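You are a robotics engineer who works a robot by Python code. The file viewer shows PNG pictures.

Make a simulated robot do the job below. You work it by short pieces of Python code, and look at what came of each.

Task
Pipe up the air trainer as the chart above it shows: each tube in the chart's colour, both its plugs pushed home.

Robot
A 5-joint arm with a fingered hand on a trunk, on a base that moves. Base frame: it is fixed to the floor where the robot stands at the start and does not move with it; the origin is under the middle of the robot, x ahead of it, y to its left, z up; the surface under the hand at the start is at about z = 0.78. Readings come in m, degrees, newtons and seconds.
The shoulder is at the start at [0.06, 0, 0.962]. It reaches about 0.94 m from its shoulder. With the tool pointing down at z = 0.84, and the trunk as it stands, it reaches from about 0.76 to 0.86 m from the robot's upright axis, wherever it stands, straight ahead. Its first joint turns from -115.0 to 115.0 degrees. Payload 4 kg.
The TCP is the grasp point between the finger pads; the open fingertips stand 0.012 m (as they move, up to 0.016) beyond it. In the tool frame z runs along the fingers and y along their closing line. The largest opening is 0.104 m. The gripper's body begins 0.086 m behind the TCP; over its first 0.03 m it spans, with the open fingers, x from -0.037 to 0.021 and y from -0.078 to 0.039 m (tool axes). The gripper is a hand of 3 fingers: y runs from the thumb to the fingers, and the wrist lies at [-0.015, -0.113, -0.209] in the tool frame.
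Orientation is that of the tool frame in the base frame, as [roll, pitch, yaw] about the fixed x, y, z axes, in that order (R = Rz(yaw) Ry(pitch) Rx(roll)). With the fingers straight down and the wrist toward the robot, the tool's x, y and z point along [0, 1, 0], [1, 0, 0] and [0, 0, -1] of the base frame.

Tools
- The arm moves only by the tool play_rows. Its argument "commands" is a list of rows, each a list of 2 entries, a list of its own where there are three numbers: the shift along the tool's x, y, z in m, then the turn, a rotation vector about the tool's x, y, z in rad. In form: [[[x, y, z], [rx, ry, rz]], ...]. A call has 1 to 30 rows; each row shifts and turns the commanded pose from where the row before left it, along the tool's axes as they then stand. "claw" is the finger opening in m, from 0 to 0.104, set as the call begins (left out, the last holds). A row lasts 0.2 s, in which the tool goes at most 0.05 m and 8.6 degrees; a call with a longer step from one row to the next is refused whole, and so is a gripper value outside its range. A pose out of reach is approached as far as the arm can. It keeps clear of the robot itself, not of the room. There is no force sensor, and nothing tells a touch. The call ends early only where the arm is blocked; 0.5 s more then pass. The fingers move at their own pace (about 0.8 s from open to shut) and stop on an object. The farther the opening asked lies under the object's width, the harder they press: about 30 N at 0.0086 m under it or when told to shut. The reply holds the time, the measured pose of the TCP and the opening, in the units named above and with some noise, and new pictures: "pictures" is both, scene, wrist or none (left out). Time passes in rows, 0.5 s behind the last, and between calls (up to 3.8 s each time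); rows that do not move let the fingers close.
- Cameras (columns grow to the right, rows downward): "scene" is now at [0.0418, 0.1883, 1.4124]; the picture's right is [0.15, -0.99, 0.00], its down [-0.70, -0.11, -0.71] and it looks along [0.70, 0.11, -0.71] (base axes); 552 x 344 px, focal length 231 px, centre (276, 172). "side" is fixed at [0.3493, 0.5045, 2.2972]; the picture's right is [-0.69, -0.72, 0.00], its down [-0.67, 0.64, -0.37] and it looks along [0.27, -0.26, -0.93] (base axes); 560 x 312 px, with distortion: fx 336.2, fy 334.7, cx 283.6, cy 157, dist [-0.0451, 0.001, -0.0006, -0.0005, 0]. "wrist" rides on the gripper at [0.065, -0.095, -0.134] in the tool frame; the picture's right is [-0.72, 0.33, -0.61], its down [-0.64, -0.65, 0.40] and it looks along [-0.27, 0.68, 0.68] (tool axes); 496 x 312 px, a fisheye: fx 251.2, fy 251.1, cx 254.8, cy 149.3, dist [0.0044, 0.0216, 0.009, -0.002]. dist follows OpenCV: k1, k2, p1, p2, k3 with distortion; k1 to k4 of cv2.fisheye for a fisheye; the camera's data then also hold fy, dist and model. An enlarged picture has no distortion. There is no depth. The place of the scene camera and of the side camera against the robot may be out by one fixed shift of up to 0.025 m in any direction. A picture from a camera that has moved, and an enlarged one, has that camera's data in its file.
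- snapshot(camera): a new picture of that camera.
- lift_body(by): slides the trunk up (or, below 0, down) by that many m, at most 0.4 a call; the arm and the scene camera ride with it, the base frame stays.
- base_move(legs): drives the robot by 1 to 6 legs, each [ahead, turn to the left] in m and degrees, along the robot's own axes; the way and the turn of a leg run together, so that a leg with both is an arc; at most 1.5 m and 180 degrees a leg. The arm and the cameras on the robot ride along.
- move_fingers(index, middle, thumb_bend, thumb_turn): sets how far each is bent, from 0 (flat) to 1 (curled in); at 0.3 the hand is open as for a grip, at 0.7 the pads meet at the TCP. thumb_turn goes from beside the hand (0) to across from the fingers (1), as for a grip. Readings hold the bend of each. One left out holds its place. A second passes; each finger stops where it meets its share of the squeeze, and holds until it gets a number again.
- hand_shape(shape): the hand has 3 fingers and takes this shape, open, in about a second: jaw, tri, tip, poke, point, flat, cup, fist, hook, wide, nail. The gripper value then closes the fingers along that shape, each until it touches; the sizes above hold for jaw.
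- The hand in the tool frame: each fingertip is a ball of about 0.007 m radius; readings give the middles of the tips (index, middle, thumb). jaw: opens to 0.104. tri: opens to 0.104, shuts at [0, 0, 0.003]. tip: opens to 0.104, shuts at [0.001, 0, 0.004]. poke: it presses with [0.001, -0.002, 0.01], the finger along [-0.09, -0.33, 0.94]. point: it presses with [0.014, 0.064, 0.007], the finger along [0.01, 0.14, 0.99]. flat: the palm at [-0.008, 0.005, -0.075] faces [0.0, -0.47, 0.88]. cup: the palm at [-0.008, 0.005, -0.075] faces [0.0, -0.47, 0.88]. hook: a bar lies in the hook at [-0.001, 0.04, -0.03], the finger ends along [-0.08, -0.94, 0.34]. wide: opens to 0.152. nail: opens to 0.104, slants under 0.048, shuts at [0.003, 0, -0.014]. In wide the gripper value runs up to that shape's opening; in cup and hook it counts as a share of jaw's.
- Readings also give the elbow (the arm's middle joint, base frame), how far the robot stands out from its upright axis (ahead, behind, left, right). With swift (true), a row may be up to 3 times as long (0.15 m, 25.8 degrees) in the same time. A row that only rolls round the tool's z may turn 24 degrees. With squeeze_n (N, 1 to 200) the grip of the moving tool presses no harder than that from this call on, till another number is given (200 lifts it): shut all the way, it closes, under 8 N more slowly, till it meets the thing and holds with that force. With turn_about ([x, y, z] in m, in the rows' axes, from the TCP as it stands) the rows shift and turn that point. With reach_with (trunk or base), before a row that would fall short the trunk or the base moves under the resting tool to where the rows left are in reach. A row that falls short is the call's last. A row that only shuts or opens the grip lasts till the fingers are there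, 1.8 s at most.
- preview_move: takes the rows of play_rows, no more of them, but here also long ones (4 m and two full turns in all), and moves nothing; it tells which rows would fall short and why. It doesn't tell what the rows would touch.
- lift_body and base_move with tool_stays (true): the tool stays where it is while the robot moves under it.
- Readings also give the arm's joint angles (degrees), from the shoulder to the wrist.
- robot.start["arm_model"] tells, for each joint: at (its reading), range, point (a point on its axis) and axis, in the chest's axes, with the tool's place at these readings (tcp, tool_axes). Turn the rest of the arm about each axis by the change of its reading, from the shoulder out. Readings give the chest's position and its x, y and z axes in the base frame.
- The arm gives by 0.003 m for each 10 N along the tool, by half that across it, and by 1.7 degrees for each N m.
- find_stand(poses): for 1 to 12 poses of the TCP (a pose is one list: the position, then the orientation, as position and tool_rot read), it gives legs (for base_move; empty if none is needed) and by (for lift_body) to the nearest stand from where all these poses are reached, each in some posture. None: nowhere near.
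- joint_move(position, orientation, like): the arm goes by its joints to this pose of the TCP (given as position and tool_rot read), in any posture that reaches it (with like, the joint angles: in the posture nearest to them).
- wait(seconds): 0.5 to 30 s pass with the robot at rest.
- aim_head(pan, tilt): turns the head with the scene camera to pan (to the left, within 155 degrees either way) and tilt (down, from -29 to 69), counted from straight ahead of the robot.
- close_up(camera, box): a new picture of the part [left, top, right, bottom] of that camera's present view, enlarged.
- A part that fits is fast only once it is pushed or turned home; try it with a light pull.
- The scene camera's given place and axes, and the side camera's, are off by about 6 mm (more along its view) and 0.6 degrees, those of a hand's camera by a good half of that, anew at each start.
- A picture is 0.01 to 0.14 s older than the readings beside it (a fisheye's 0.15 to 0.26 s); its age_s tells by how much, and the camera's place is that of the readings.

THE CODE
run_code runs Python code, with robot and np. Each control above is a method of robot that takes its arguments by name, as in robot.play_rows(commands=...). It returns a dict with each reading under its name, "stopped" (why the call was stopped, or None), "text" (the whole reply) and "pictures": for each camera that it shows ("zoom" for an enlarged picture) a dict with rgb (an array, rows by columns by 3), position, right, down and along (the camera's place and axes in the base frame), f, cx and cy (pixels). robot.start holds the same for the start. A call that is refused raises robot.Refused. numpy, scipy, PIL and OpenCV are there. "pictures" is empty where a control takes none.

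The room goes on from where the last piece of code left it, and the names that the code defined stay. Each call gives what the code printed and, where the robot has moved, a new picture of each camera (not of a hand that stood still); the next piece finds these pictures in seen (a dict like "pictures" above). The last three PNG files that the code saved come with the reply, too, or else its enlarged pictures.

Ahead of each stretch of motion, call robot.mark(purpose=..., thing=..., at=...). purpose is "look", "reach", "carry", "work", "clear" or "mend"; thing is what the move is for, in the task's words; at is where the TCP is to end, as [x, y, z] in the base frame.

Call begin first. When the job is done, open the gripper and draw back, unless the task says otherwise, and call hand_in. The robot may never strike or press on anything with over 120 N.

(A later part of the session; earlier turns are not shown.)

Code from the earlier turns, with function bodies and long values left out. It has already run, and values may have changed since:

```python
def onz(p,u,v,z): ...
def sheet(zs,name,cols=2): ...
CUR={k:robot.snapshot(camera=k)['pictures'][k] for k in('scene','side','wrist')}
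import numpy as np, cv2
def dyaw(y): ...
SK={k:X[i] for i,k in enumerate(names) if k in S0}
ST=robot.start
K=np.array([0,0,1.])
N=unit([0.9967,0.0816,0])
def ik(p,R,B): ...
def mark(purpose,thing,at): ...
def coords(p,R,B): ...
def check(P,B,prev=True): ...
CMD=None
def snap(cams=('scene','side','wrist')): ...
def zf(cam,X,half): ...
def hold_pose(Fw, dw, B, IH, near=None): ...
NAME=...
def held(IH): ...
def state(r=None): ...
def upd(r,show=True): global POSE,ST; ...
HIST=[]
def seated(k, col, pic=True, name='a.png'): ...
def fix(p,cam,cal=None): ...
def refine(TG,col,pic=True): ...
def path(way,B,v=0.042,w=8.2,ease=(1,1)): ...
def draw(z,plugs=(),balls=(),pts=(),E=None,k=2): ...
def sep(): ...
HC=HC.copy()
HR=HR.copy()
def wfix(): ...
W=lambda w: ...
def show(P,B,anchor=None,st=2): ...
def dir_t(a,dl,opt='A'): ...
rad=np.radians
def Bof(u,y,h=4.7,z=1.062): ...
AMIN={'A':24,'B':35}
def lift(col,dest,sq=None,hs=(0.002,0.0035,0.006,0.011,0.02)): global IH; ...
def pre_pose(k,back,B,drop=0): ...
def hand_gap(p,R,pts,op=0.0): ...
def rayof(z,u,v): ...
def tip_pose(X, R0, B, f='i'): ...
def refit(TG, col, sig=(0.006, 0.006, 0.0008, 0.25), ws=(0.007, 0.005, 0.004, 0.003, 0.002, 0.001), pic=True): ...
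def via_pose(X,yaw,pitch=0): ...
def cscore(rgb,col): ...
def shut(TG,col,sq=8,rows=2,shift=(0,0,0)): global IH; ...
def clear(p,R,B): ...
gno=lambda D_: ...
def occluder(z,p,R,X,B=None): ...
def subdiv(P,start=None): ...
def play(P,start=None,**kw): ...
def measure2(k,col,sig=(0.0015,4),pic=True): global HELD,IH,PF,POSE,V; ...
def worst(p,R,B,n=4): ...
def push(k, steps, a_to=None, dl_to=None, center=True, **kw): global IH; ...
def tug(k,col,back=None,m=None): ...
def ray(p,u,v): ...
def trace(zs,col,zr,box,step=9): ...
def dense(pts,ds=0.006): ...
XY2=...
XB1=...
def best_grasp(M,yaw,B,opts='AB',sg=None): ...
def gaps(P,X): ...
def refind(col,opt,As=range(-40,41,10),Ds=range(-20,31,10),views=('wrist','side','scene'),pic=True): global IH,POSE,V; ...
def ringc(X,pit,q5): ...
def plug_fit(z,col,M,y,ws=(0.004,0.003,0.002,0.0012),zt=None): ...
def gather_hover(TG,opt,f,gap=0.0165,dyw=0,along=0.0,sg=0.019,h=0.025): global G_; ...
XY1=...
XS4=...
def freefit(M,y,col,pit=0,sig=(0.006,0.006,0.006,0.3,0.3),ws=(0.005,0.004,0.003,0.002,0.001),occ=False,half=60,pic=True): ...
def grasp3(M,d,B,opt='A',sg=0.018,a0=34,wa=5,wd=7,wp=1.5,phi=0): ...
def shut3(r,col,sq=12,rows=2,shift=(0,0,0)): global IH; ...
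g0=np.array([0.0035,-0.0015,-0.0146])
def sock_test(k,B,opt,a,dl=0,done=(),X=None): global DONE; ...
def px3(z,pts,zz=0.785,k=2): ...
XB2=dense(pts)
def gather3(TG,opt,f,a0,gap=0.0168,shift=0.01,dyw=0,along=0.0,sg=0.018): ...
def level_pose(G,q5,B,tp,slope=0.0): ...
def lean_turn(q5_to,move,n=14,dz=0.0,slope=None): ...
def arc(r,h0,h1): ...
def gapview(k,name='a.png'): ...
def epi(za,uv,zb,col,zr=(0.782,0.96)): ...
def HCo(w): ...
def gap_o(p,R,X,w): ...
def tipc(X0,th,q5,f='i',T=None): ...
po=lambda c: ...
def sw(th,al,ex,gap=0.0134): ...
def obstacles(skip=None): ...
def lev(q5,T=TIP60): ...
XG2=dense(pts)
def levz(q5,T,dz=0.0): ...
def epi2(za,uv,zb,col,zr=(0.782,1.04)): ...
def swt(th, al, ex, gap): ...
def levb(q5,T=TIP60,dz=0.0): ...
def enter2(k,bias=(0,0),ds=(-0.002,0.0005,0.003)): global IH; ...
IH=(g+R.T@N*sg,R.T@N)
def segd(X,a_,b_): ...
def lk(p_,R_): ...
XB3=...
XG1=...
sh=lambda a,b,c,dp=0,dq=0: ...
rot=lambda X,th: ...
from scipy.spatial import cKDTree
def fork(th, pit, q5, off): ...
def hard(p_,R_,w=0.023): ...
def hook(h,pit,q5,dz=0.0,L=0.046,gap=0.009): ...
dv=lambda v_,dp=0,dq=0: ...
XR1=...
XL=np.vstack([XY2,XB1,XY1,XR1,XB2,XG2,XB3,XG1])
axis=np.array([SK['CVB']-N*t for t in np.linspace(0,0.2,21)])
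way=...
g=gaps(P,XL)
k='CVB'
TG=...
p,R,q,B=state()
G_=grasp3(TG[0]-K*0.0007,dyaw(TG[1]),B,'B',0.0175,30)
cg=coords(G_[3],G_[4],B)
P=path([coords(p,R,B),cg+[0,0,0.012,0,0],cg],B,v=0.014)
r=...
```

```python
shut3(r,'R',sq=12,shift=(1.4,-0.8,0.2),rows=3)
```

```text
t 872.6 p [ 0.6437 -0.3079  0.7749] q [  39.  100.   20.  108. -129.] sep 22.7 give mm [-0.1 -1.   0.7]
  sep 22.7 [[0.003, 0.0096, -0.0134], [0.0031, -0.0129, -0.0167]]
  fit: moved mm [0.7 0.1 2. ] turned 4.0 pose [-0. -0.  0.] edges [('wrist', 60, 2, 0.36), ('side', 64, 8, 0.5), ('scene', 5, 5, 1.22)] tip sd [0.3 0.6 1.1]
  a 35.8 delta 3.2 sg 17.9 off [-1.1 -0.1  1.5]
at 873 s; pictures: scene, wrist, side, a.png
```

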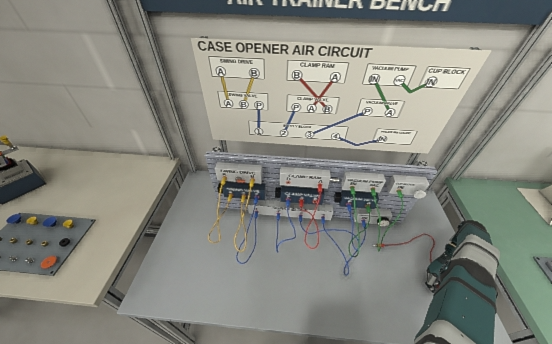

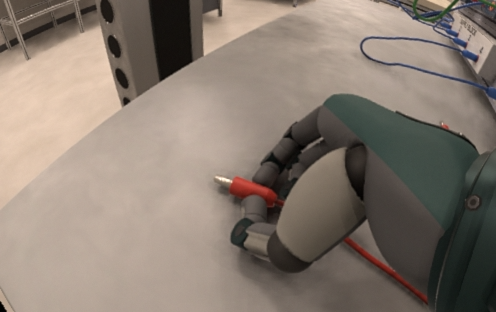

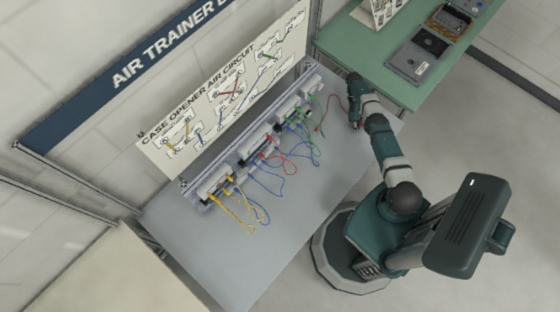

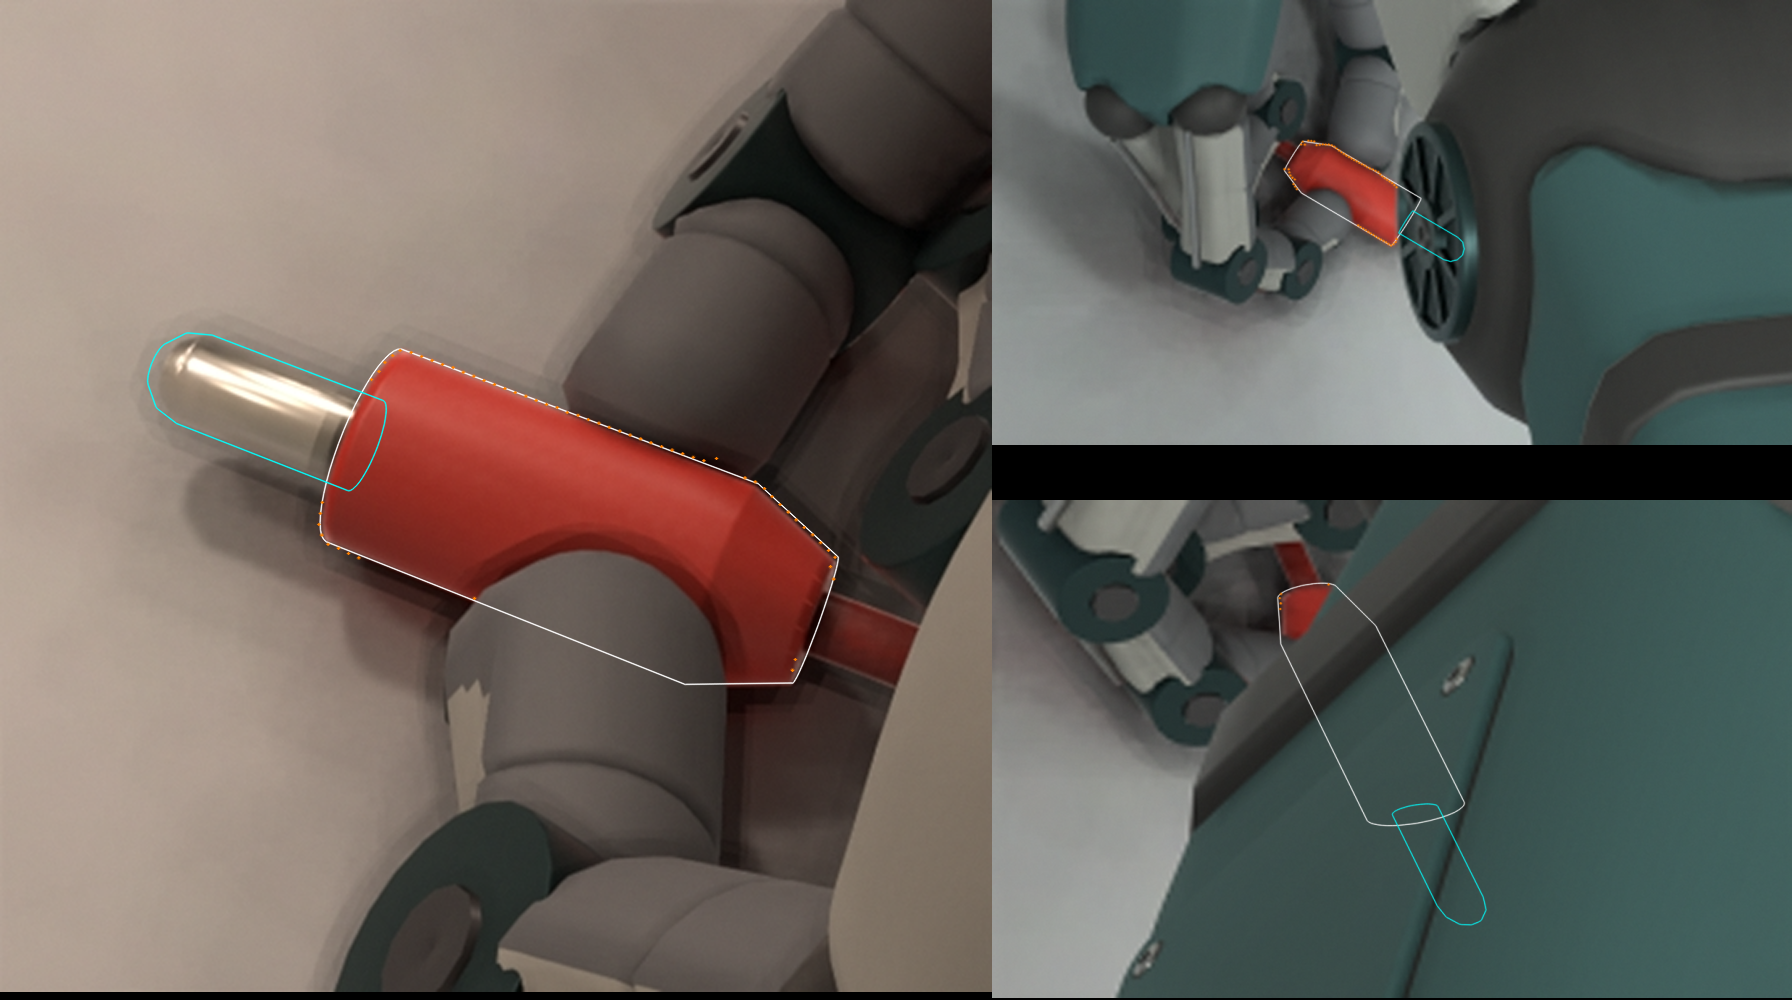

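```python
snap(); X=np.array([0.70,-0.10,0.83]); zs=zf('scene',X,80); zd=zf('side',X,58); sheet([draw(zs,pts=list(XG1),k=2)],'a.png',1); sheet([draw(zd,pts=list(XG1),k=2)],'b.png',1)
```

```text
at 873 s; pictures: a.png, b.png
```

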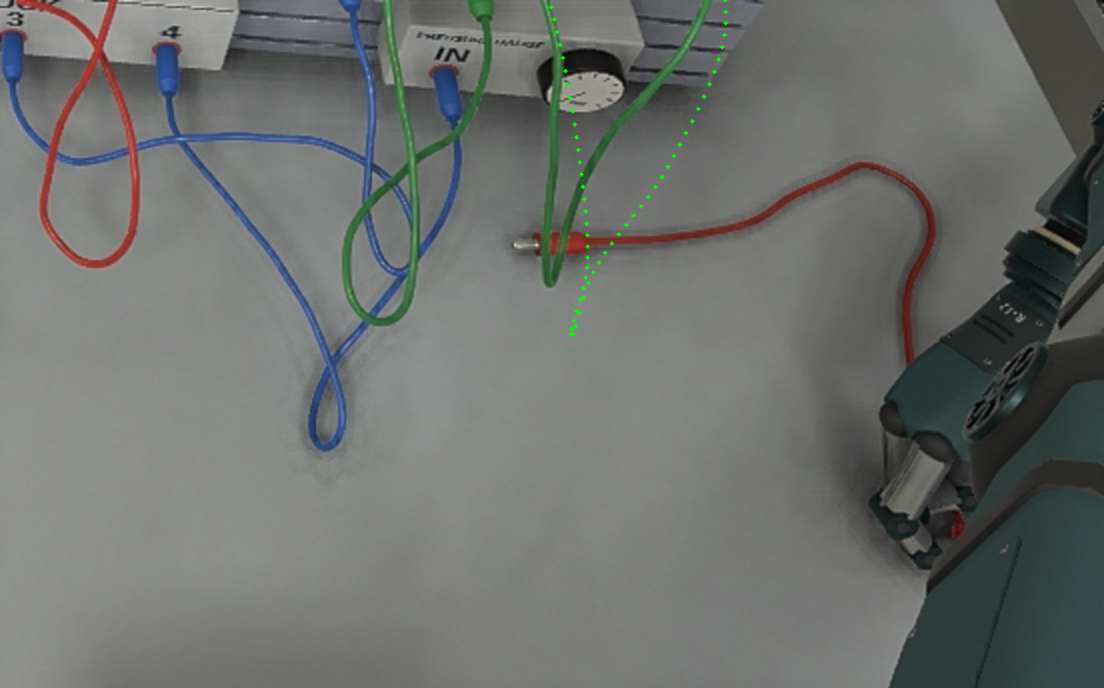

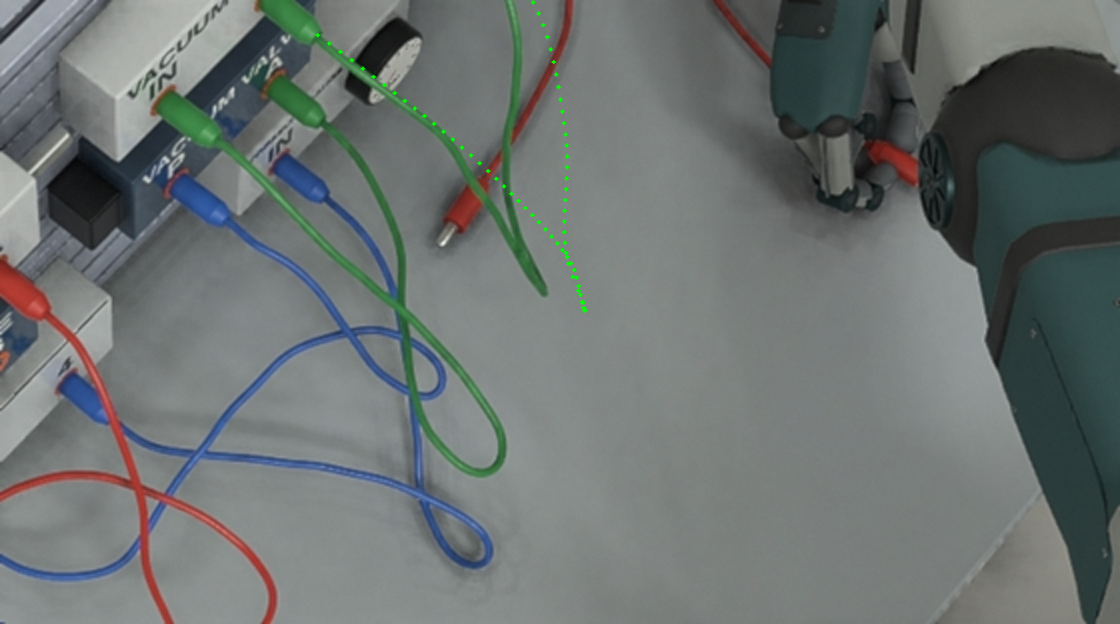

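```python
for uv in [(548,20),(555,110),(548,240),(550,287),(572,220),(610,135),(680,50)]:
    print(uv,epi2(zs,uv,zd,'G',zr=(0.83,1.04)))
L=np.array([onz(zs,u/2,v/2,0.784) for u,v in [(590,241),(680,236),(750,222),(800,190),(860,166),(905,182),(930,220),(915,275),(907,320),(910,365)]]); tail=held(IH)[0]-held(IH)[1]*0.03
XR2=np.vstack([L,tail]); print(XR2.round(3),np.linalg.norm(np.diff(XR2,axis=0),axis=1).sum())
p,R,q,B=state(); c0=coords(*CMD,B)+[0,0,0.02,0,0]
way=[c0,W([0.59,-0.315,0.815,208,-106]),W([0.535,-0.28,0.825,186,-48]),W([0.525,-0.20,0.835,172,8]),W([0.548,-0.10,0.845,166,55]),W([0.565,0.0,0.86,168,85])]
P=path(way,B); print(gaps(P,XL)); show(P,B,XR2[0],st=2); check(P,B,prev=False)
```

```text
(548, 20) [[0.908, -0.125, 0.831], [0.901, -0.121, 0.839], [0.898, -0.12, 0.843], [0.895, -0.118, 0.848], [0.892, -0.116, 0.851], [0.889, -0.115, 0.855], [0.868, -0.104, 0.882], [0.865, -0.102, 0.885], [0.862, -0.101, 0.889], [0.851, -0.094, 0.903], [0.833, -0.085, 0.926], [0.81, -0.073, 0.955], [0.787, -0.061, 0.984], [0.765, -0.049, 1.012], [0.742, -0.037, 1.04]]
(555, 110) [[0.741, -0.06, 0.975], [0.7, -0.037, 1.032]]
(548, 240) [[0.701, -0.067, 0.926]]
(550, 287) [[0.702, -0.082, 0.882]]
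(572, 220) [[0.762, -0.112, 0.849], [0.732, -0.092, 0.897]]
(610, 135) [[0.745, -0.093, 0.956]]
(680, 50) [[0.76, -0.108, 1.009]]
[[ 0.791 -0.147  0.784]
 [ 0.804 -0.199  0.784]
 [ 0.82  -0.241  0.784]
 [ 0.847 -0.274  0.784]
 [ 0.87  -0.314  0.784]
 [ 0.864 -0.337  0.784]
 [ 0.84  -0.344  0.784]
 [ 0.802 -0.325  0.784]
 [ 0.773 -0.313  0.784]
 [ 0.747 -0.307  0.784]
 [ 0.662 -0.306  0.787]] 0.4215868448416846
[159, 160, 163, 165, 166, 167, 168, 169, 171, 173, 175, 177, 180, 182, 176, 168, 160, 152, 146, 142, 138, 133, 129, 116, 99, 82, 71, 67]
[ 0.637 -0.309  0.797] [  39.   88.   41.   98. -127.] [0.021 0.119] head -171 pitch -0 len 0.211 dir -130/7
[ 0.612 -0.313  0.807] [  42.   74.   65.   78. -117.] [0.025 0.153] head 180 pitch -3 len 0.233 dir -134/9
[ 0.59  -0.315  0.815] [  44.   66.   79.   63. -106.] [0.027 0.174] head 169 pitch -7 len 0.252 dir -138/10
[ 0.572 -0.312  0.818] [ 45.  61.  88.  52. -93.] [0.026 0.19 ] head 157 pitch -10 len 0.266 dir -141/10
[ 0.556 -0.304  0.821] [ 47.  57.  96.  43. -79.] [0.025 0.205] head 144 pitch -14 len 0.276 dir -144/11
[ 0.544 -0.294  0.823] [ 48.  53. 102.  35. -65.] [0.025 0.22 ] head 130 pitch -19 len 0.284 dir -147/11
[ 0.536 -0.282  0.825] [ 49.  50. 109.  28. -50.] [0.028 0.234] head 115 pitch -24 len 0.288 dir -149/11
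[ 0.531 -0.267  0.827] [ 49.  47. 115.  20. -35.] [0.032 0.242] head 99 pitch -28 len 0.289 dir -152/12
[ 0.528 -0.246  0.83 ] [ 49.  44. 122.  12. -20.] [0.037 0.232] head 82 pitch -31 len 0.288 dir -157/13
[ 0.526 -0.22   0.833] [ 48.  41. 130.   4.  -3.] [0.042 0.223] head 65 pitch -32 len 0.286 dir -162/14
[ 0.526 -0.189  0.836] [ 46.  39. 137.  -5.  14.] [0.048 0.217] head 47 pitch -31 len 0.283 dir -169/15
[ 0.535 -0.148  0.84 ] [ 41.  38. 144. -14.  35.] [0.053 0.211] head 30 pitch -26 len 0.274 dir -178/16
[ 0.551 -0.083  0.847] [ 29.  37. 150. -21.  61.] [0.058 0.196] head 17 pitch -20 len 0.269 dir 167/17
[ 0.563 -0.014  0.858] [ 15.  34. 153. -20.  81.] [0.065 0.183] head 13 pitch -19 len 0.285 dir 153/18
[0.565 0.    0.86 ] [ 12.  34. 153. -19.  85.] [0.067 0.178] head 13 pitch -19 len 0.290 dir 150/18
rows 28 min table 0.021 panel 0.119 far 0.000 qmin [  12.   34.   41.  -21. -127.] qmax [ 49.  88. 153.  98.  85.]
at 873 s; pictures: none, as the robot has not moved
```

```python
ok=lift('R',k,sq=16); print(ok,sep()); print([ (kk,v) for kk,v in ST.items() if 'lift' in kk or 'trunk' in kk or 'body' in kk]); print(robot.start['text'][:1500])
```

```text
t 874.0 p [ 0.6439 -0.3077  0.7941] q [  39.   94.   30.  105. -129.] sep 23.3 give mm [ 0.1 -0.8 -0.1]
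  fit: moved mm [-0.2  0.   0.3] turned 1.8 pose [-0.6 -0.8  0.5] edges [('wrist', 75, 1, 0.35), ('side', 78, 2, 0.84), ('scene', 9, 2, 0.76)] tip sd [0.3 0.4 0.9]
  a 35.6 delta 1.4 sg 17.9 off [-0.9 -0.1  1.3]
True 23.304506002058915
[('trunk travel left (down, up)', [-0.694, 0.296])]
clock: 0.0
position: [0.4761, 0.0224, 1.258]
tool_rot: [180.0, -0.5, 90.4]
grip_width: 0.1035
shape: jaw
bend: [0.3, 0.3, 0.3, 0.97]
fingertips: [[0.0055, 0.0579, 0.0032], [-0.0113, 0.0589, 0.0038], [0.0006, -0.0592, 0.0023]]
joint angles: [-1.0, -8.5, 0.0, 77.1, 0.0, 74.5, 0.8]
elbow: [0.0461, 0.0024, 1.3031]
trunk travel left (down, up): [-0.475, 0.515]
robot x, y, heading: [-0.0025, 0.0002, -0.1]
stands out: [0.552, 0.286, 0.326, 0.326]
chest position: [-0.0003, 0.0013, 0.9629]
chest axes: [[1.0, 0.0, 0.0], [0.0, 1.0, -0.0001], [0.0, 0.0001, 1.0]]
head pan, tilt: [8.6, 45.1]
at 874 s; pictures: scene, wrist, side, a.png, b.png
```

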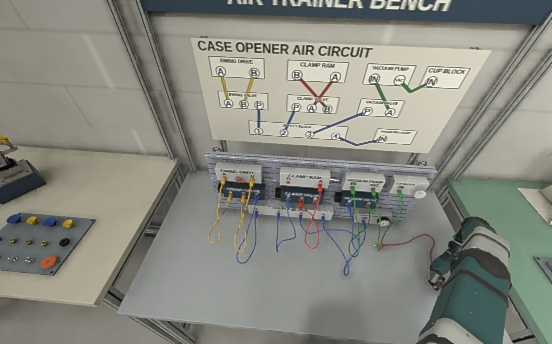

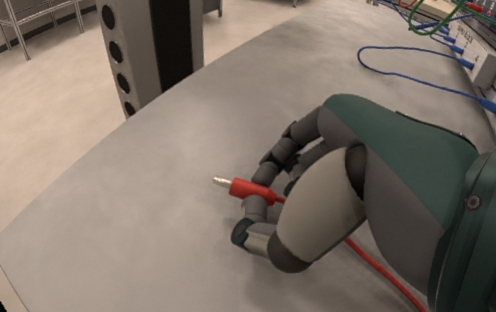

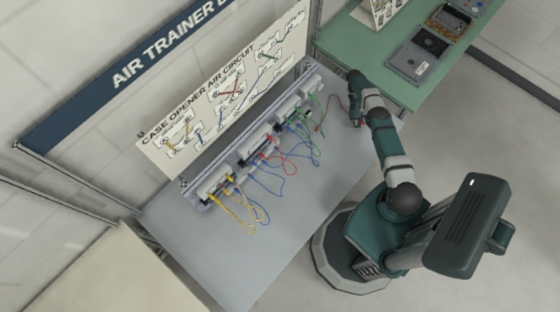

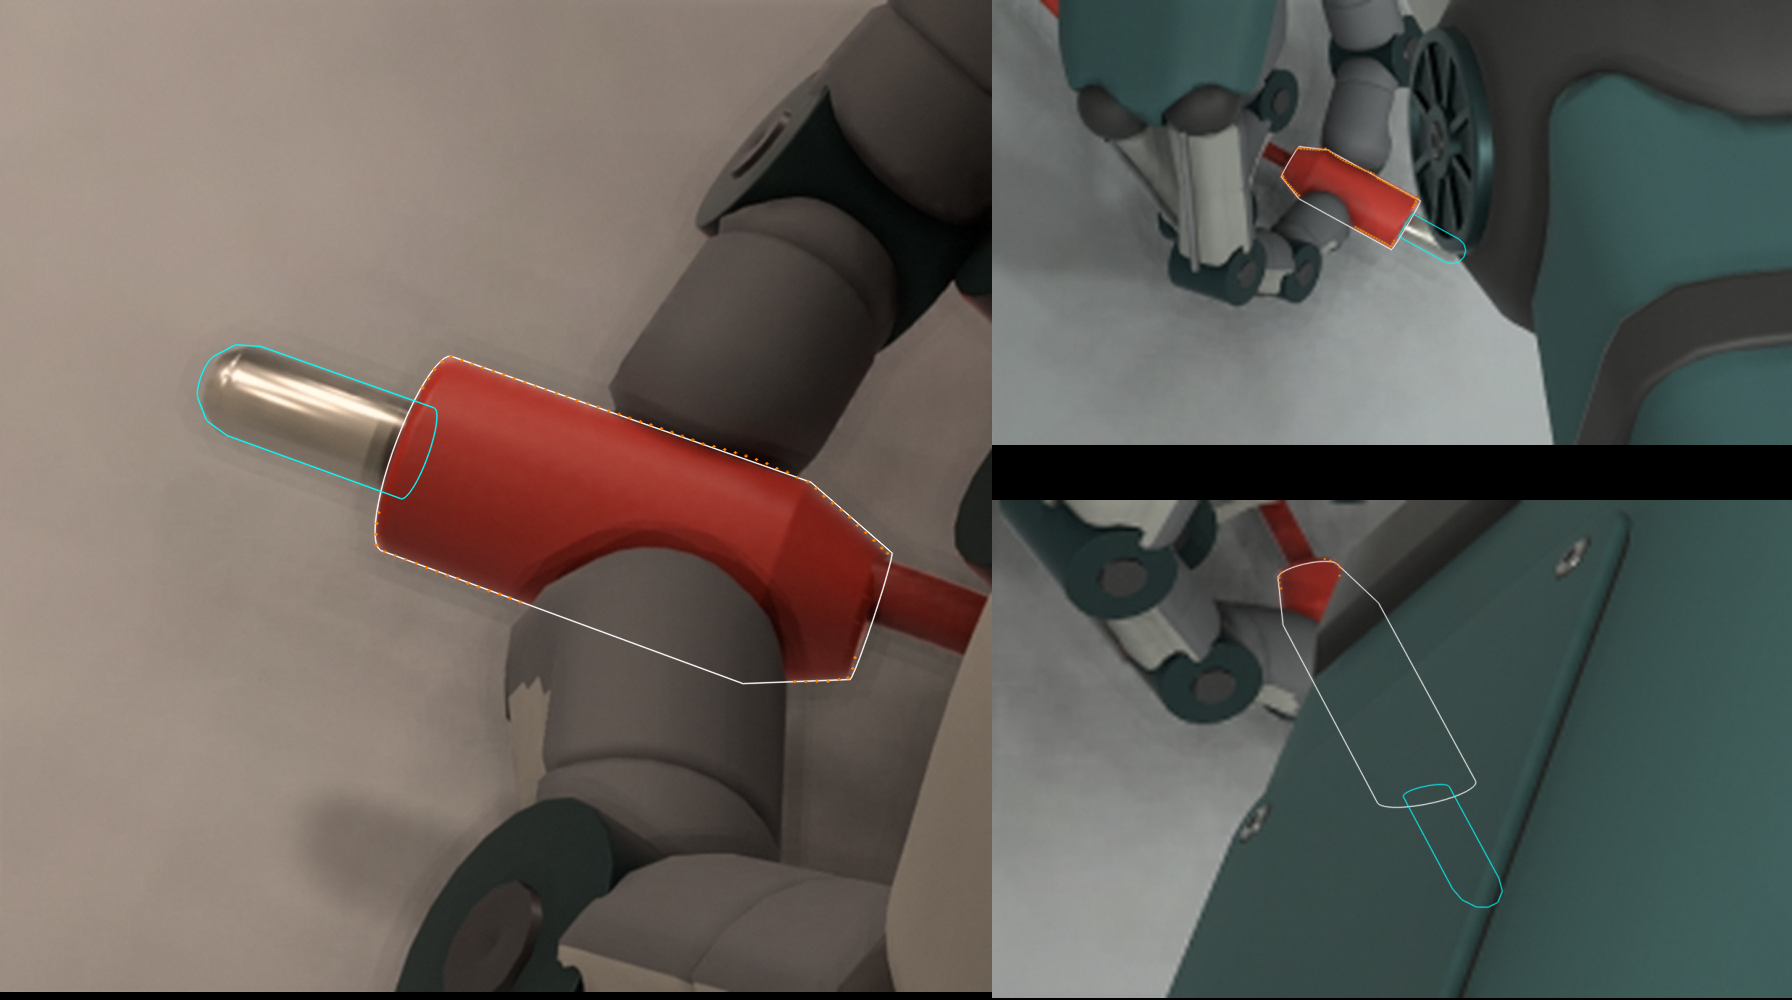

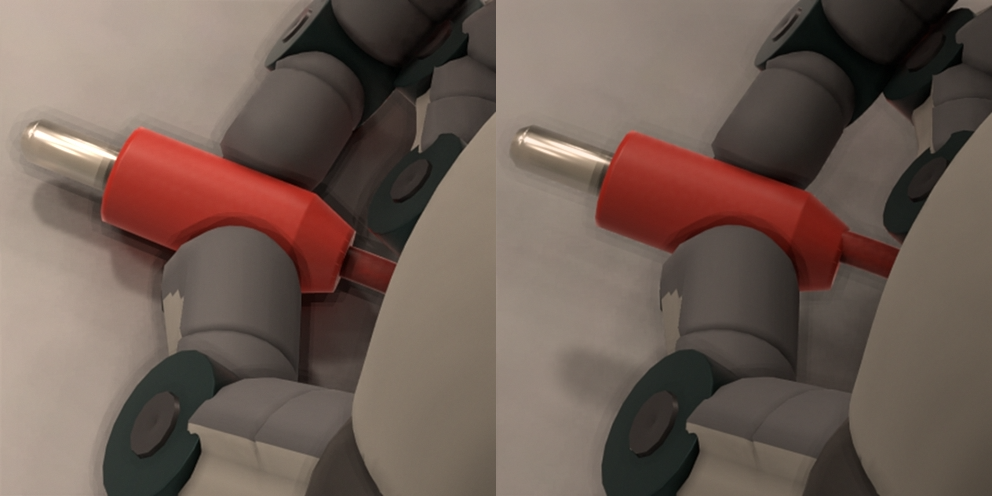

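```python
p,R,q,B=state(); way=[coords(*CMD,B),W([0.56,-0.335,0.812,220,-122]),W([0.47,-0.335,0.822,206,-100])]
P=path(way,B); show(P,B,XR2[0],st=2)
if check(P,B):
    mark('carry','plug to socket '+NAME[k],SK[k]-N*.018); play(P,start=CMD); wfix(); print(sep())
    snap(); X=np.array([0.66,-0.2,0.80]); zs=zf('scene',X,80); zd=zf('side',X,58); sheet([draw(zs,pts=list(XR2),k=2)],'a.png',1); sheet([draw(zd,pts=list(XR2),k=2)],'b.png',1)
```

```text
[ 0.627 -0.314  0.798] [  41.   88.   42.   98. -128.] [0.023 0.135] head -170 pitch -0 len 0.222 dir -132/7
[ 0.558 -0.335  0.812] [  48.   73.   69.   79. -122.] [0.033 0.216] head 178 pitch -2 len 0.288 dir -139/8
[ 0.506 -0.335  0.819] [  54.   64.   85.   64. -112.] [0.034 0.268] head 165 pitch -4 len 0.331 dir -145/8
[ 0.475 -0.335  0.822] [  57.   59.   93.   55. -102.] [0.033 0.3  ] head 154 pitch -6 len 0.359 dir -147/8
[ 0.47  -0.335  0.822] [  58.   58.   95.   53. -100.] [0.032 0.305] head 151 pitch -6 len 0.363 dir -148/8
rows 8 min table 0.023 panel 0.135 far 0.000 qmin [  41.   58.   42.   53. -128.] qmax [  58.   88.   95.   98. -100.]
every row is in reach
  t 876.1 p [ 0.4701 -0.3372  0.8225] q [  58.   58.   94.   53. -100.] sep 23.1 give mm [-0.1 -2.2  0.5]
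23.104328598771268
at 876 s; pictures: scene, wrist, side, a.png, b.png
```

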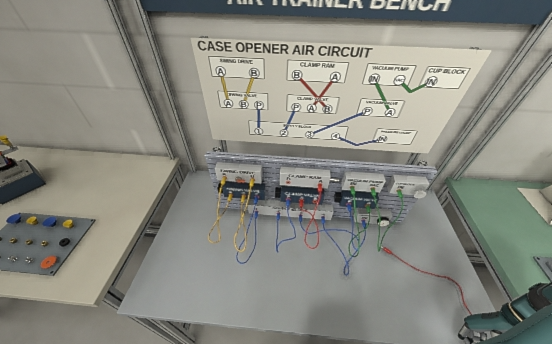

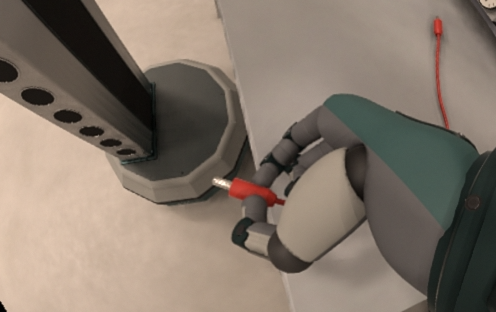

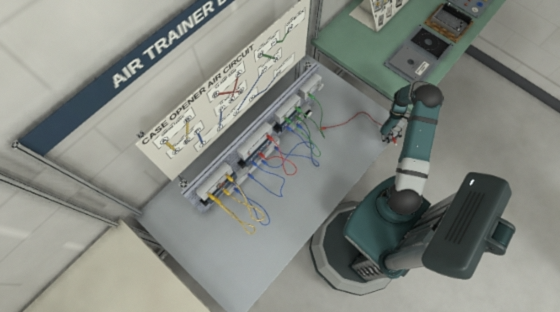

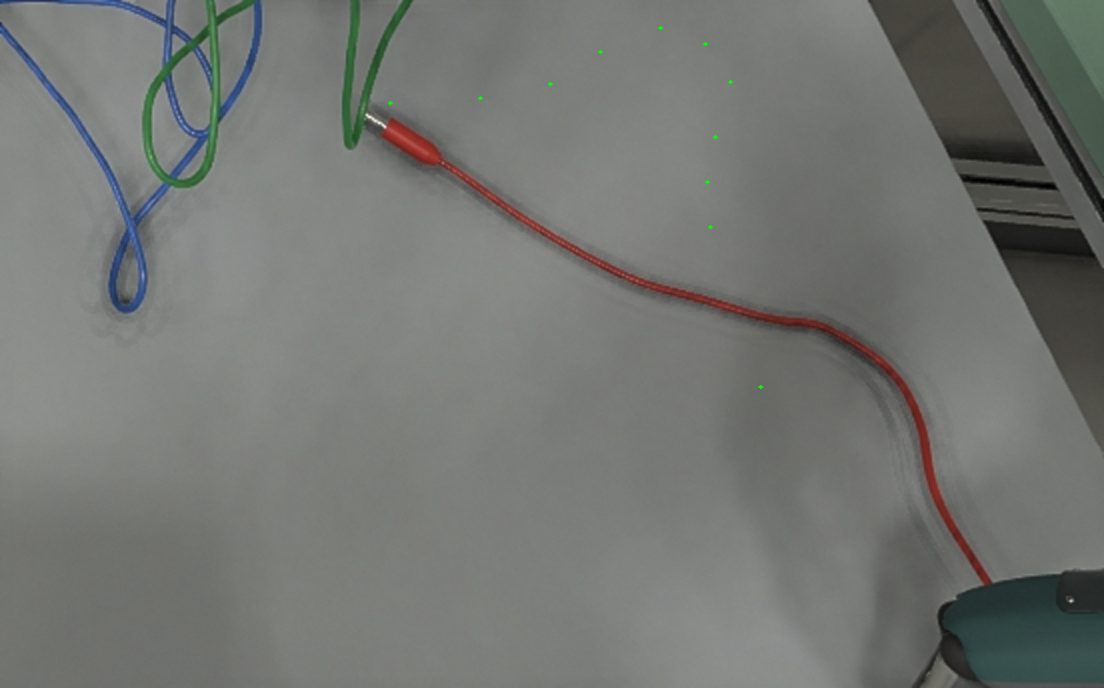

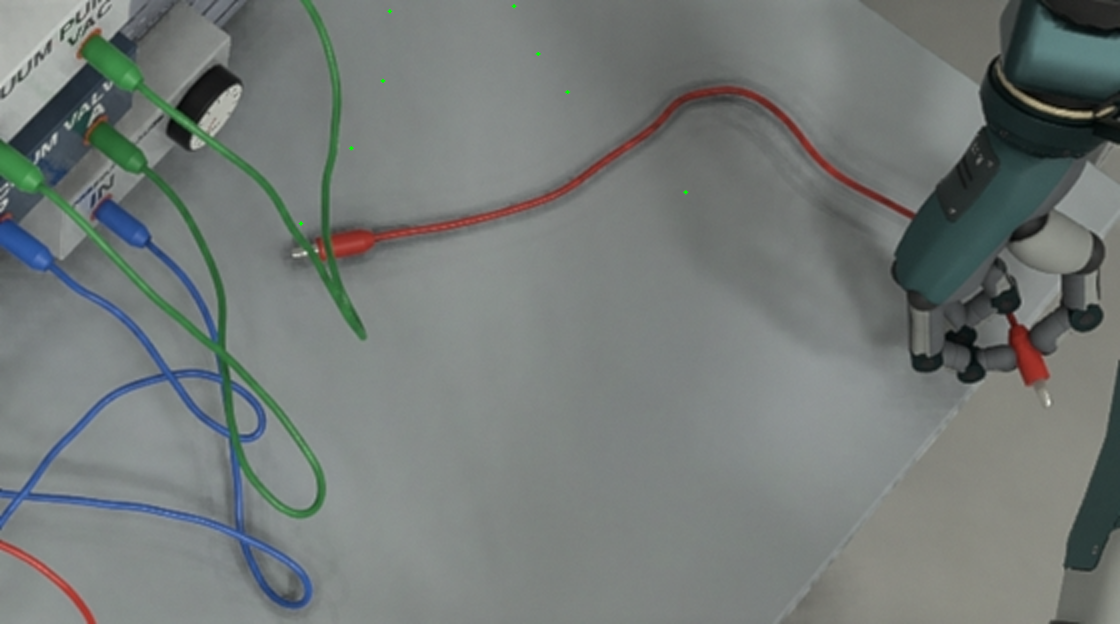

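```python
XG1=dense([SK['VPV']-N*0.03,(0.765,-0.049,1.012),(0.741,-0.06,0.975),(0.715,-0.064,0.945),(0.701,-0.067,0.926),(0.702,-0.082,0.882),(0.732,-0.092,0.897),(0.745,-0.093,0.956),(0.76,-0.108,1.009),(0.79,-0.122,1.027),SK['CUP']-N*0.03])
XL=np.vstack([XY2,XB1,XY1,XR1,XB2,XG2,XB3,XG1]); FT=onz(zs,440/2,161/2,0.788); print('free tail',FT.round(3),np.linalg.norm(FT-(held(IH)[0]-held(IH)[1]*.03)))
p,R,q,B=state(); way=[coords(*CMD,B),W([0.38,-0.345,0.826,207,-104]),W([0.285,-0.345,0.828,208,-108])]
P=path(way,B); show(P,B,FT,st=1); check(P,B)
print(np.round([onz(fix(CUR['scene'],'scene'),u,v,0.78) for u,v in [(450,182),(500,255),(551,335),(436,205),(470,270),(500,335)]],3))
```

```text
free tail [ 0.757 -0.167  0.788] 0.32525229084332513
[ 0.451 -0.338  0.823] [  61.   58.   96.   52. -101.] [0.033 0.327] head 149 pitch -6 len 0.342 dir -149/8
[ 0.414 -0.343  0.825] [  66.   57.   98.   52. -103.] [0.043 0.37 ] head 146 pitch -6 len 0.378 dir -151/8
[ 0.372 -0.345  0.826] [  72.   56.  100.   51. -104.] [0.208 0.415] head 141 pitch -6 len 0.417 dir -153/7
[ 0.33  -0.345  0.827] [  78.   55.  102.   50. -106.] [1.   0.46] head 136 pitch -6 len 0.456 dir -156/7
[ 0.3   -0.345  0.828] [  83.   55.  103.   50. -107.] [1.    0.488] head 133 pitch -6 len 0.485 dir -157/6
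[ 0.285 -0.345  0.828] [  85.   55.  103.   50. -108.] [1.    0.503] head 131 pitch -6 len 0.499 dir -158/6
[ 0.285 -0.345  0.828] [  85.   55.  103.   50. -108.] [1.    0.503] head 131 pitch -6 len 0.499 dir -158/6
rows 6 min table 0.033 panel 0.327 far 0.000 qmin [  61.   55.   96.   50. -108.] qmax [  85.   58.  103.   52. -101.]
every row is in reach
[[ 1.209 -0.529  0.78 ]
 [ 0.83  -0.582  0.78 ]
 [ 0.575 -0.606  0.78 ]
 [ 1.042 -0.413  0.78 ]
 [ 0.746 -0.443  0.78 ]
 [ 0.547 -0.451  0.78 ]]
at 876 s; pictures: scene, wrist, side
```

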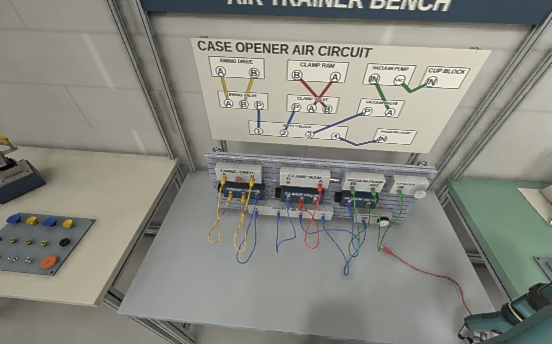

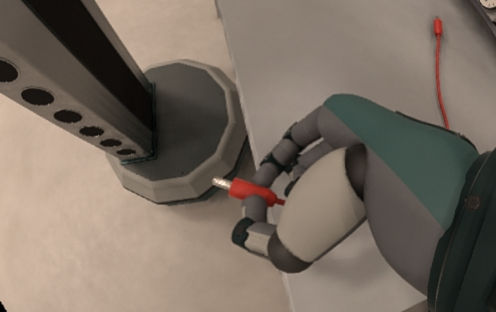

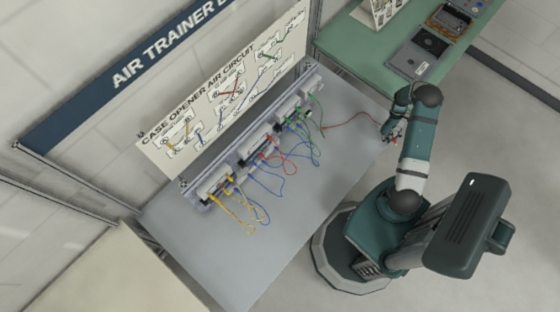

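```python
way=[coords(*CMD,B),W([0.38,-0.345,0.83,207,-105]),W([0.285,-0.345,0.838,208,-110])]
P=path(way,B,v=0.034)
if check(P,B):
    play(P,start=CMD); wfix(); print(sep()); sheet(HIST[-2:],'c.png')
    snap(); X=np.array([0.52,-0.24,0.80]); zs=zf('scene',np.array([0.62,-0.2,0.8]),80); zd=zf('side',X,62); sheet([draw(zs,k=2)],'a.png',1); sheet([draw(zd,k=2)],'b.png',1)
```

```text
rows 8 min table 0.033 panel 0.320 far 0.000 qmin [  60.   53.   96.   51. -110.] qmax [  85.   58.  104.   53. -101.]
every row is in reach
  t 878.2 p [ 0.2848 -0.3457  0.8375] q [  85.   53.  103.   51. -110.] sep 23.2 give mm [-0.2 -0.7 -0.5]
23.18383057218975
at 878 s; pictures: scene, wrist, side, c.png, a.png, b.png
```

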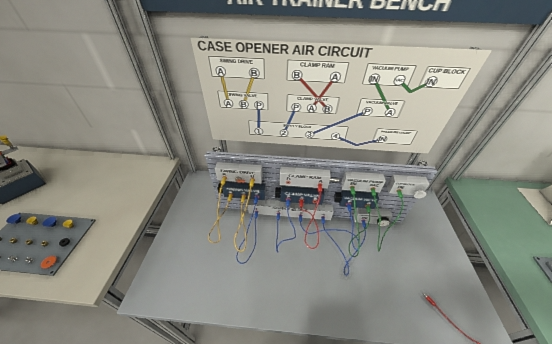

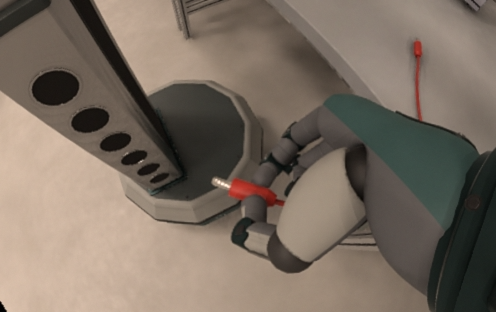

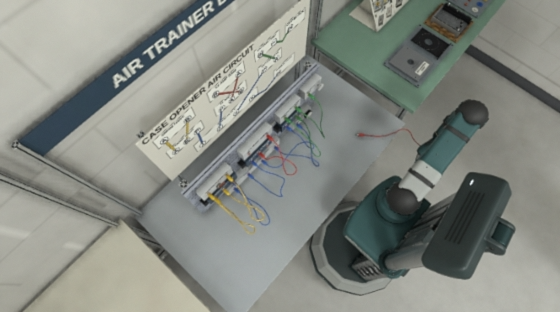

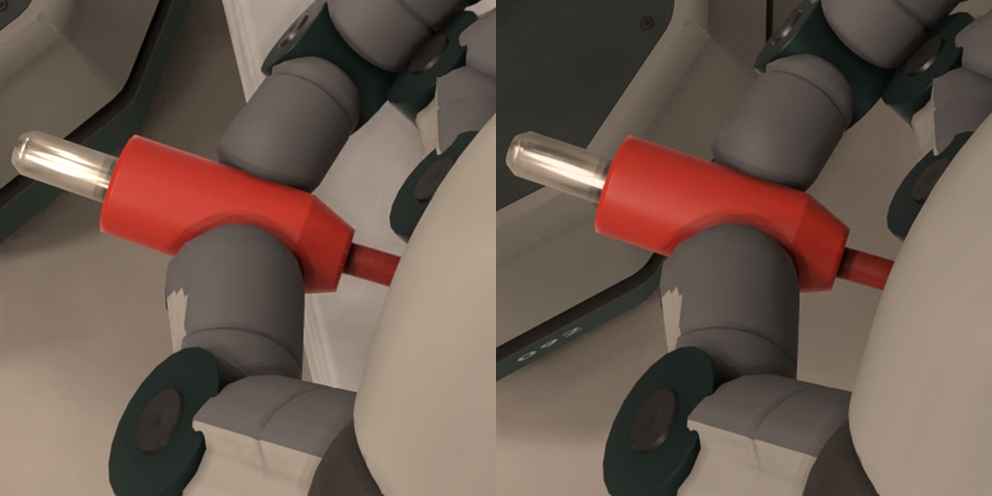

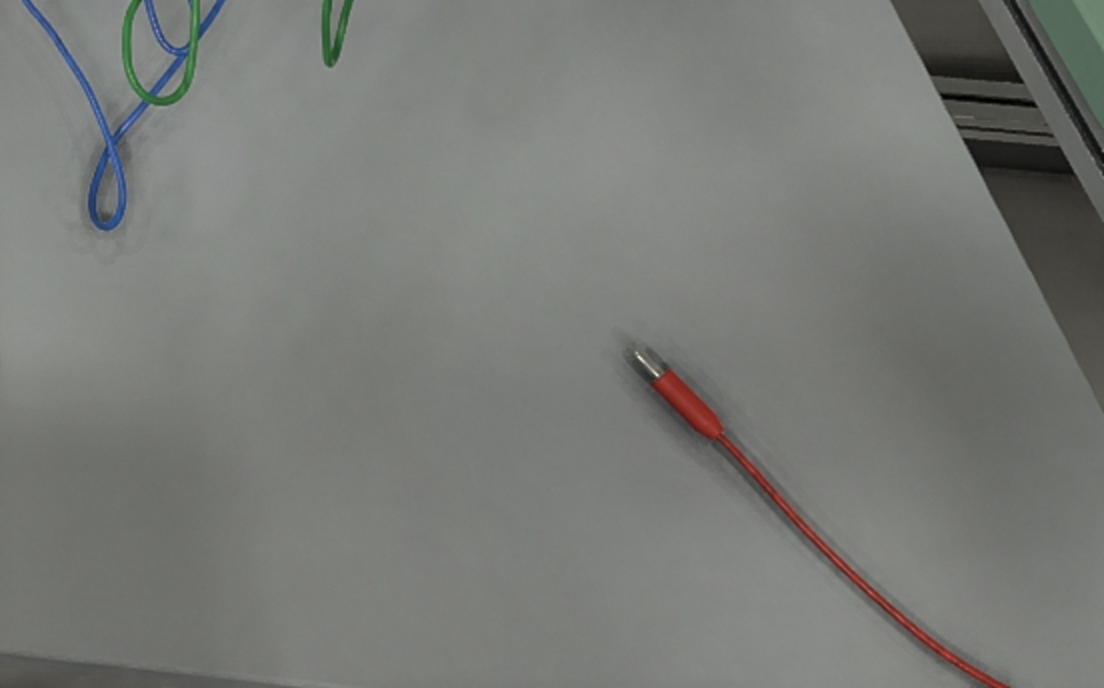

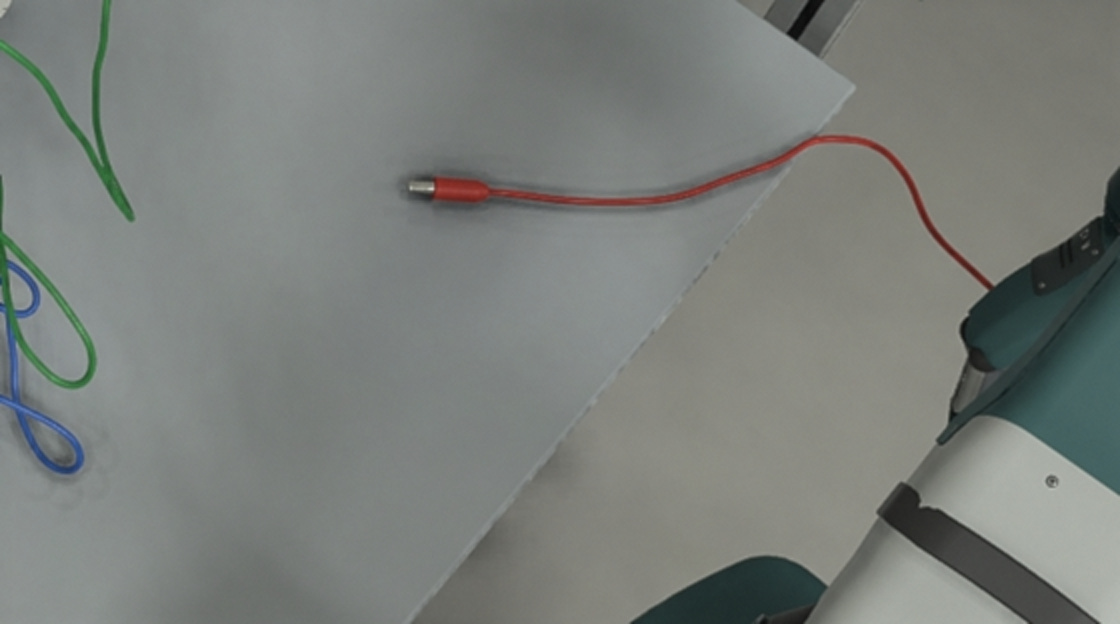

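```python
FT=onz(zs,721/2,434/2,0.788); print('free tail',FT.round(3),np.linalg.norm(FT-(held(IH)[0]-held(IH)[1]*.03)))
p,R,q,B=state(); AMIN['B']=34
way=[coords(*CMD,B),W([0.355,-0.275,0.875,200,-82]),W([0.44,-0.185,0.89,194,-48]),W([0.51,-0.085,0.89,188,-10]),W([0.555,0.02,0.895,179,32]),W([0.575,0.115,0.94,168,72])]
P=path(way,B); print(gaps(P,XL)); show(P,B,FT,st=2); check(P,B)
```

```text
free tail [ 0.597 -0.277  0.788] 0.3153190616280388
[400, 364, 324, 284, 244, 205, 168, 133, 104, 78, 48, 24, 15, 27, 41, 48]
[ 0.297 -0.333  0.846] [  83.   51.  107.   48. -105.] [1.    0.481] head 130 pitch -7 len 0.302 dir -167/14
[ 0.35  -0.28   0.874] [ 73.  41. 121.  38. -84.] [1.    0.404] head 123 pitch -9 len 0.254 dir -177/23
[ 0.408 -0.221  0.887] [ 59.  36. 129.  31. -61.] [0.09  0.326] head 117 pitch -13 len 0.213 dir 166/32
[ 0.462 -0.157  0.89 ] [ 43.  33. 134.  25. -37.] [0.089 0.252] head 110 pitch -18 len 0.201 dir 138/35
[ 0.509 -0.088  0.89 ] [ 28.  30. 138.  20. -11.] [0.09  0.205] head 100 pitch -24 len 0.227 dir 114/31
[ 0.544 -0.014  0.892] [ 13.  27. 141.  13.  18.] [0.097 0.173] head 83 pitch -29 len 0.283 dir 101/25
[0.564 0.053 0.903] [  1.  23. 146.   7.  46.] [0.111 0.164] head 65 pitch -27 len 0.345 dir 96/23
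[0.574 0.105 0.933] [ -9.  16. 149.   4.  68.] [0.142 0.173] head 52 pitch -21 len 0.403 dir 94/24
[0.575 0.115 0.94 ] [-11.  15. 150.   3.  72.] [0.149 0.175] head 49 pitch -19 len 0.415 dir 94/24
rows 16 min table 0.089 panel 0.164 far 0.000 qmin [ -11.   15.  107.    3. -105.] qmax [ 83.  51. 150.  48.  72.]
would fall short: row 14, 15, 16 (row 14: joint 3 at its end (1 is at the shoulder); short by 0.01 m and 2.0 degrees; the last pose is in reach with the trunk moved by 0.1 m; with reach_with the robot looks for a place from which the rows are in reach)
at 878 s; pictures: scene, wrist, side
```

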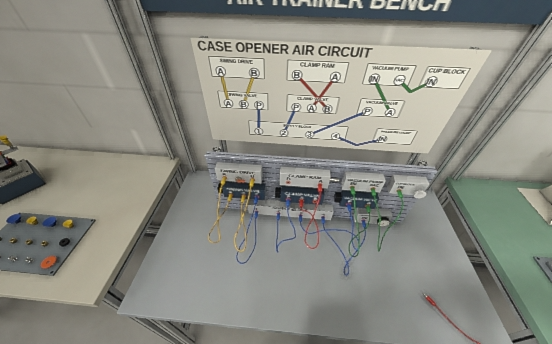

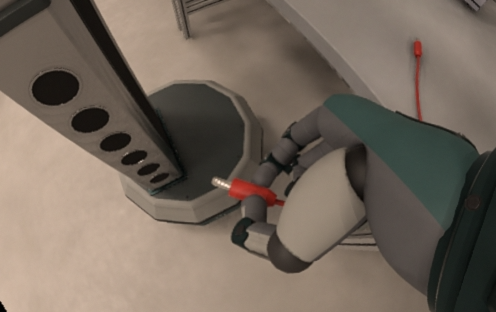

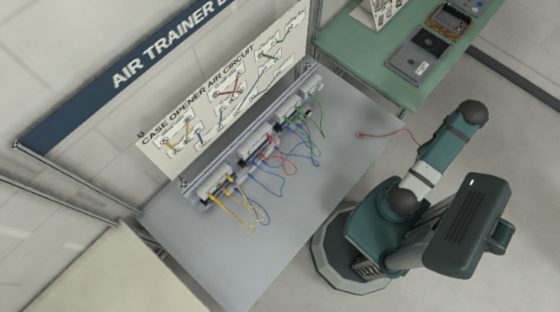

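```python
from scipy.optimize import minimize
XN=np.vstack([XR1,XB2,XG2,XB3]); TN=cKDTree(XN)
PSP=np.array([IH[0]+IH[1]*t for t in (0.012,0.004,-0.006,-0.018,-0.03,-0.045)]); PR=np.array([.003,.0045,.0065,.0065,.004,.002])
HCc=HC.copy(); HCc[0]=[0.003,0.0096,-0.0134]; HCc[1]=[0.003,-0.013,-0.0167]; HCc[2]+=[0,-0.007,0]; HCc[3]+=[0,-0.005,-0.002]; HCc[5]+=[0,0.005,-0.001]; HCc[6]+=[0,0.002,0]
ALLC=np.vstack([HCc,PSP]); ALLR=np.r_[HR,PR]
def gall(p_,R_,T=None):
    d=(T or TN).query(p_+ALLC@R_.T)[0]-ALLR-0.002; return d
def rep(c):
    p_,R_=po(c); d=gall(p_,R_); dd=R_@IH[1]; cl=clear(p_,R_,B)
    return '%s %s gap %.0f (%d) hard %.0f J3 %.0f head %.0f pitch %.0f'%(c[:3].round(3),np.degrees(c[3:]).round(0),d.min()*1000,d.argmin(),cl[1]*1000,np.degrees(cl[2][2]),np.degrees(np.arctan2(dd[1],dd[0])),np.degrees(np.arcsin(dd[2])))
cp=pre_pose(k,0.022,B); print(rep(cp)); prev=cp; CW=[]
for x_ in (0.78,0.755,0.725,0.69,0.65,0.61):
    def cost(v):
        c=np.r_[x_,v[0]*0.01,v[1]*0.01,rad(v[2]*5),rad(v[3]*5)]; p_,R_=po(c); d=gall(p_,R_); q_=ik(p_,R_,B)[0]
        return np.sum(np.maximum(0,0.025-d)**2)*4e4+max(0,np.degrees(q_[2])-143)**2+0.25*np.sum(((c[1:3]-prev[1:3])*100)**2)+0.004*np.sum(np.degrees(c[3:]-prev[3:])**2)
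    s=minimize(cost,np.r_[prev[1:3]*100,np.degrees(prev[3:])/5],method='Nelder-Mead',options=dict(maxfev=500,xatol=0.02,fatol=0.01,initial_simplex=np.r_[prev[1:3]*100,np.degrees(prev[3:])/5]+np.vstack([np.zeros(4),np.eye(4)])))
    v=s.x; prev=np.r_[x_,v[0]*0.01,v[1]*0.01,rad(v[2]*5),rad(v[3]*5)]; CW.append(prev); print(rep(prev))
```

```text
[0.801 0.152 0.925] [151. 121.] gap -5 (7) hard 21 J3 123 head 5 pitch -0
[0.78  0.118 0.925] [158. 139.] gap 22 (6) hard 37 J3 125 head -13 pitch -9
[0.755 0.109 0.922] [168. 149.] gap 22 (23) hard 49 J3 123 head -23 pitch -19
[0.725 0.102 0.933] [167. 156.] gap 22 (23) hard 69 J3 130 head -29 pitch -19
[0.69  0.102 0.933] [167. 156.] gap 27 (21) hard 97 J3 137 head -28 pitch -19
[0.65  0.102 0.933] [169. 156.] gap 41 (19) hard 131 J3 143 head -27 pitch -20
[0.61  0.103 0.933] [178. 156.] gap 61 (18) hard 147 J3 143 head -28 pitch -27
at 878 s; pictures: none, as the robot has not moved
```

```python
prev=cp; CW=[]
for x_,h0 in ((0.78,0),(0.755,0),(0.725,3),(0.69,8),(0.65,18),(0.61,32)):
    def cost(v):
        c=np.r_[x_,v[0]*0.01,v[1]*0.01,rad(v[2]*5),rad(v[3]*5)]; p_,R_=po(c); d=gall(p_,R_); q_=ik(p_,R_,B)[0]; dd=R_@IH[1]
        h=np.degrees(np.arctan2(dd[1],dd[0])); pt=np.degrees(np.arcsin(dd[2]))
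        return np.sum(np.maximum(0,0.022-d)**2)*4e4+max(0,np.degrees(q_[2])-143)**2+0.2*np.sum(((c[1:3]-prev[1:3])*100)**2)+0.002*np.sum(np.degrees(c[3:]-prev[3:])**2)+0.03*(h-h0)**2+0.005*pt**2
    x0=np.r_[prev[1:3]*100,np.degrees(prev[3:])/5]
    s=minimize(cost,x0,method='Nelder-Mead',options=dict(maxfev=600,xatol=0.02,fatol=0.01,initial_simplex=x0+np.vstack([np.zeros(4),np.eye(4)])))
    v=s.x; prev=np.r_[x_,v[0]*0.01,v[1]*0.01,rad(v[2]*5),rad(v[3]*5)]; CW.append(prev); print(rep(prev))
```

```text
[0.78  0.121 0.928] [152. 128.] gap 18 (6) hard 41 J3 129 head -4 pitch -1
[0.755 0.118 0.941] [144. 131.] gap 17 (11) hard 56 J3 137 head -6 pitch 5
[0.725 0.129 0.966] [151. 124.] gap 20 (4) hard 65 J3 139 head 2 pitch -0
[0.69  0.131 0.966] [154. 118.] gap 22 (18) hard 99 J3 143 head 8 pitch -3
[0.65  0.135 0.966] [163. 108.] gap 35 (18) hard 135 J3 143 head 18 pitch -12
[0.61  0.141 0.966] [171.  96.] gap 56 (4) hard 158 J3 143 head 31 pitch -20
at 878 s; pictures: none, as the robot has not moved
```

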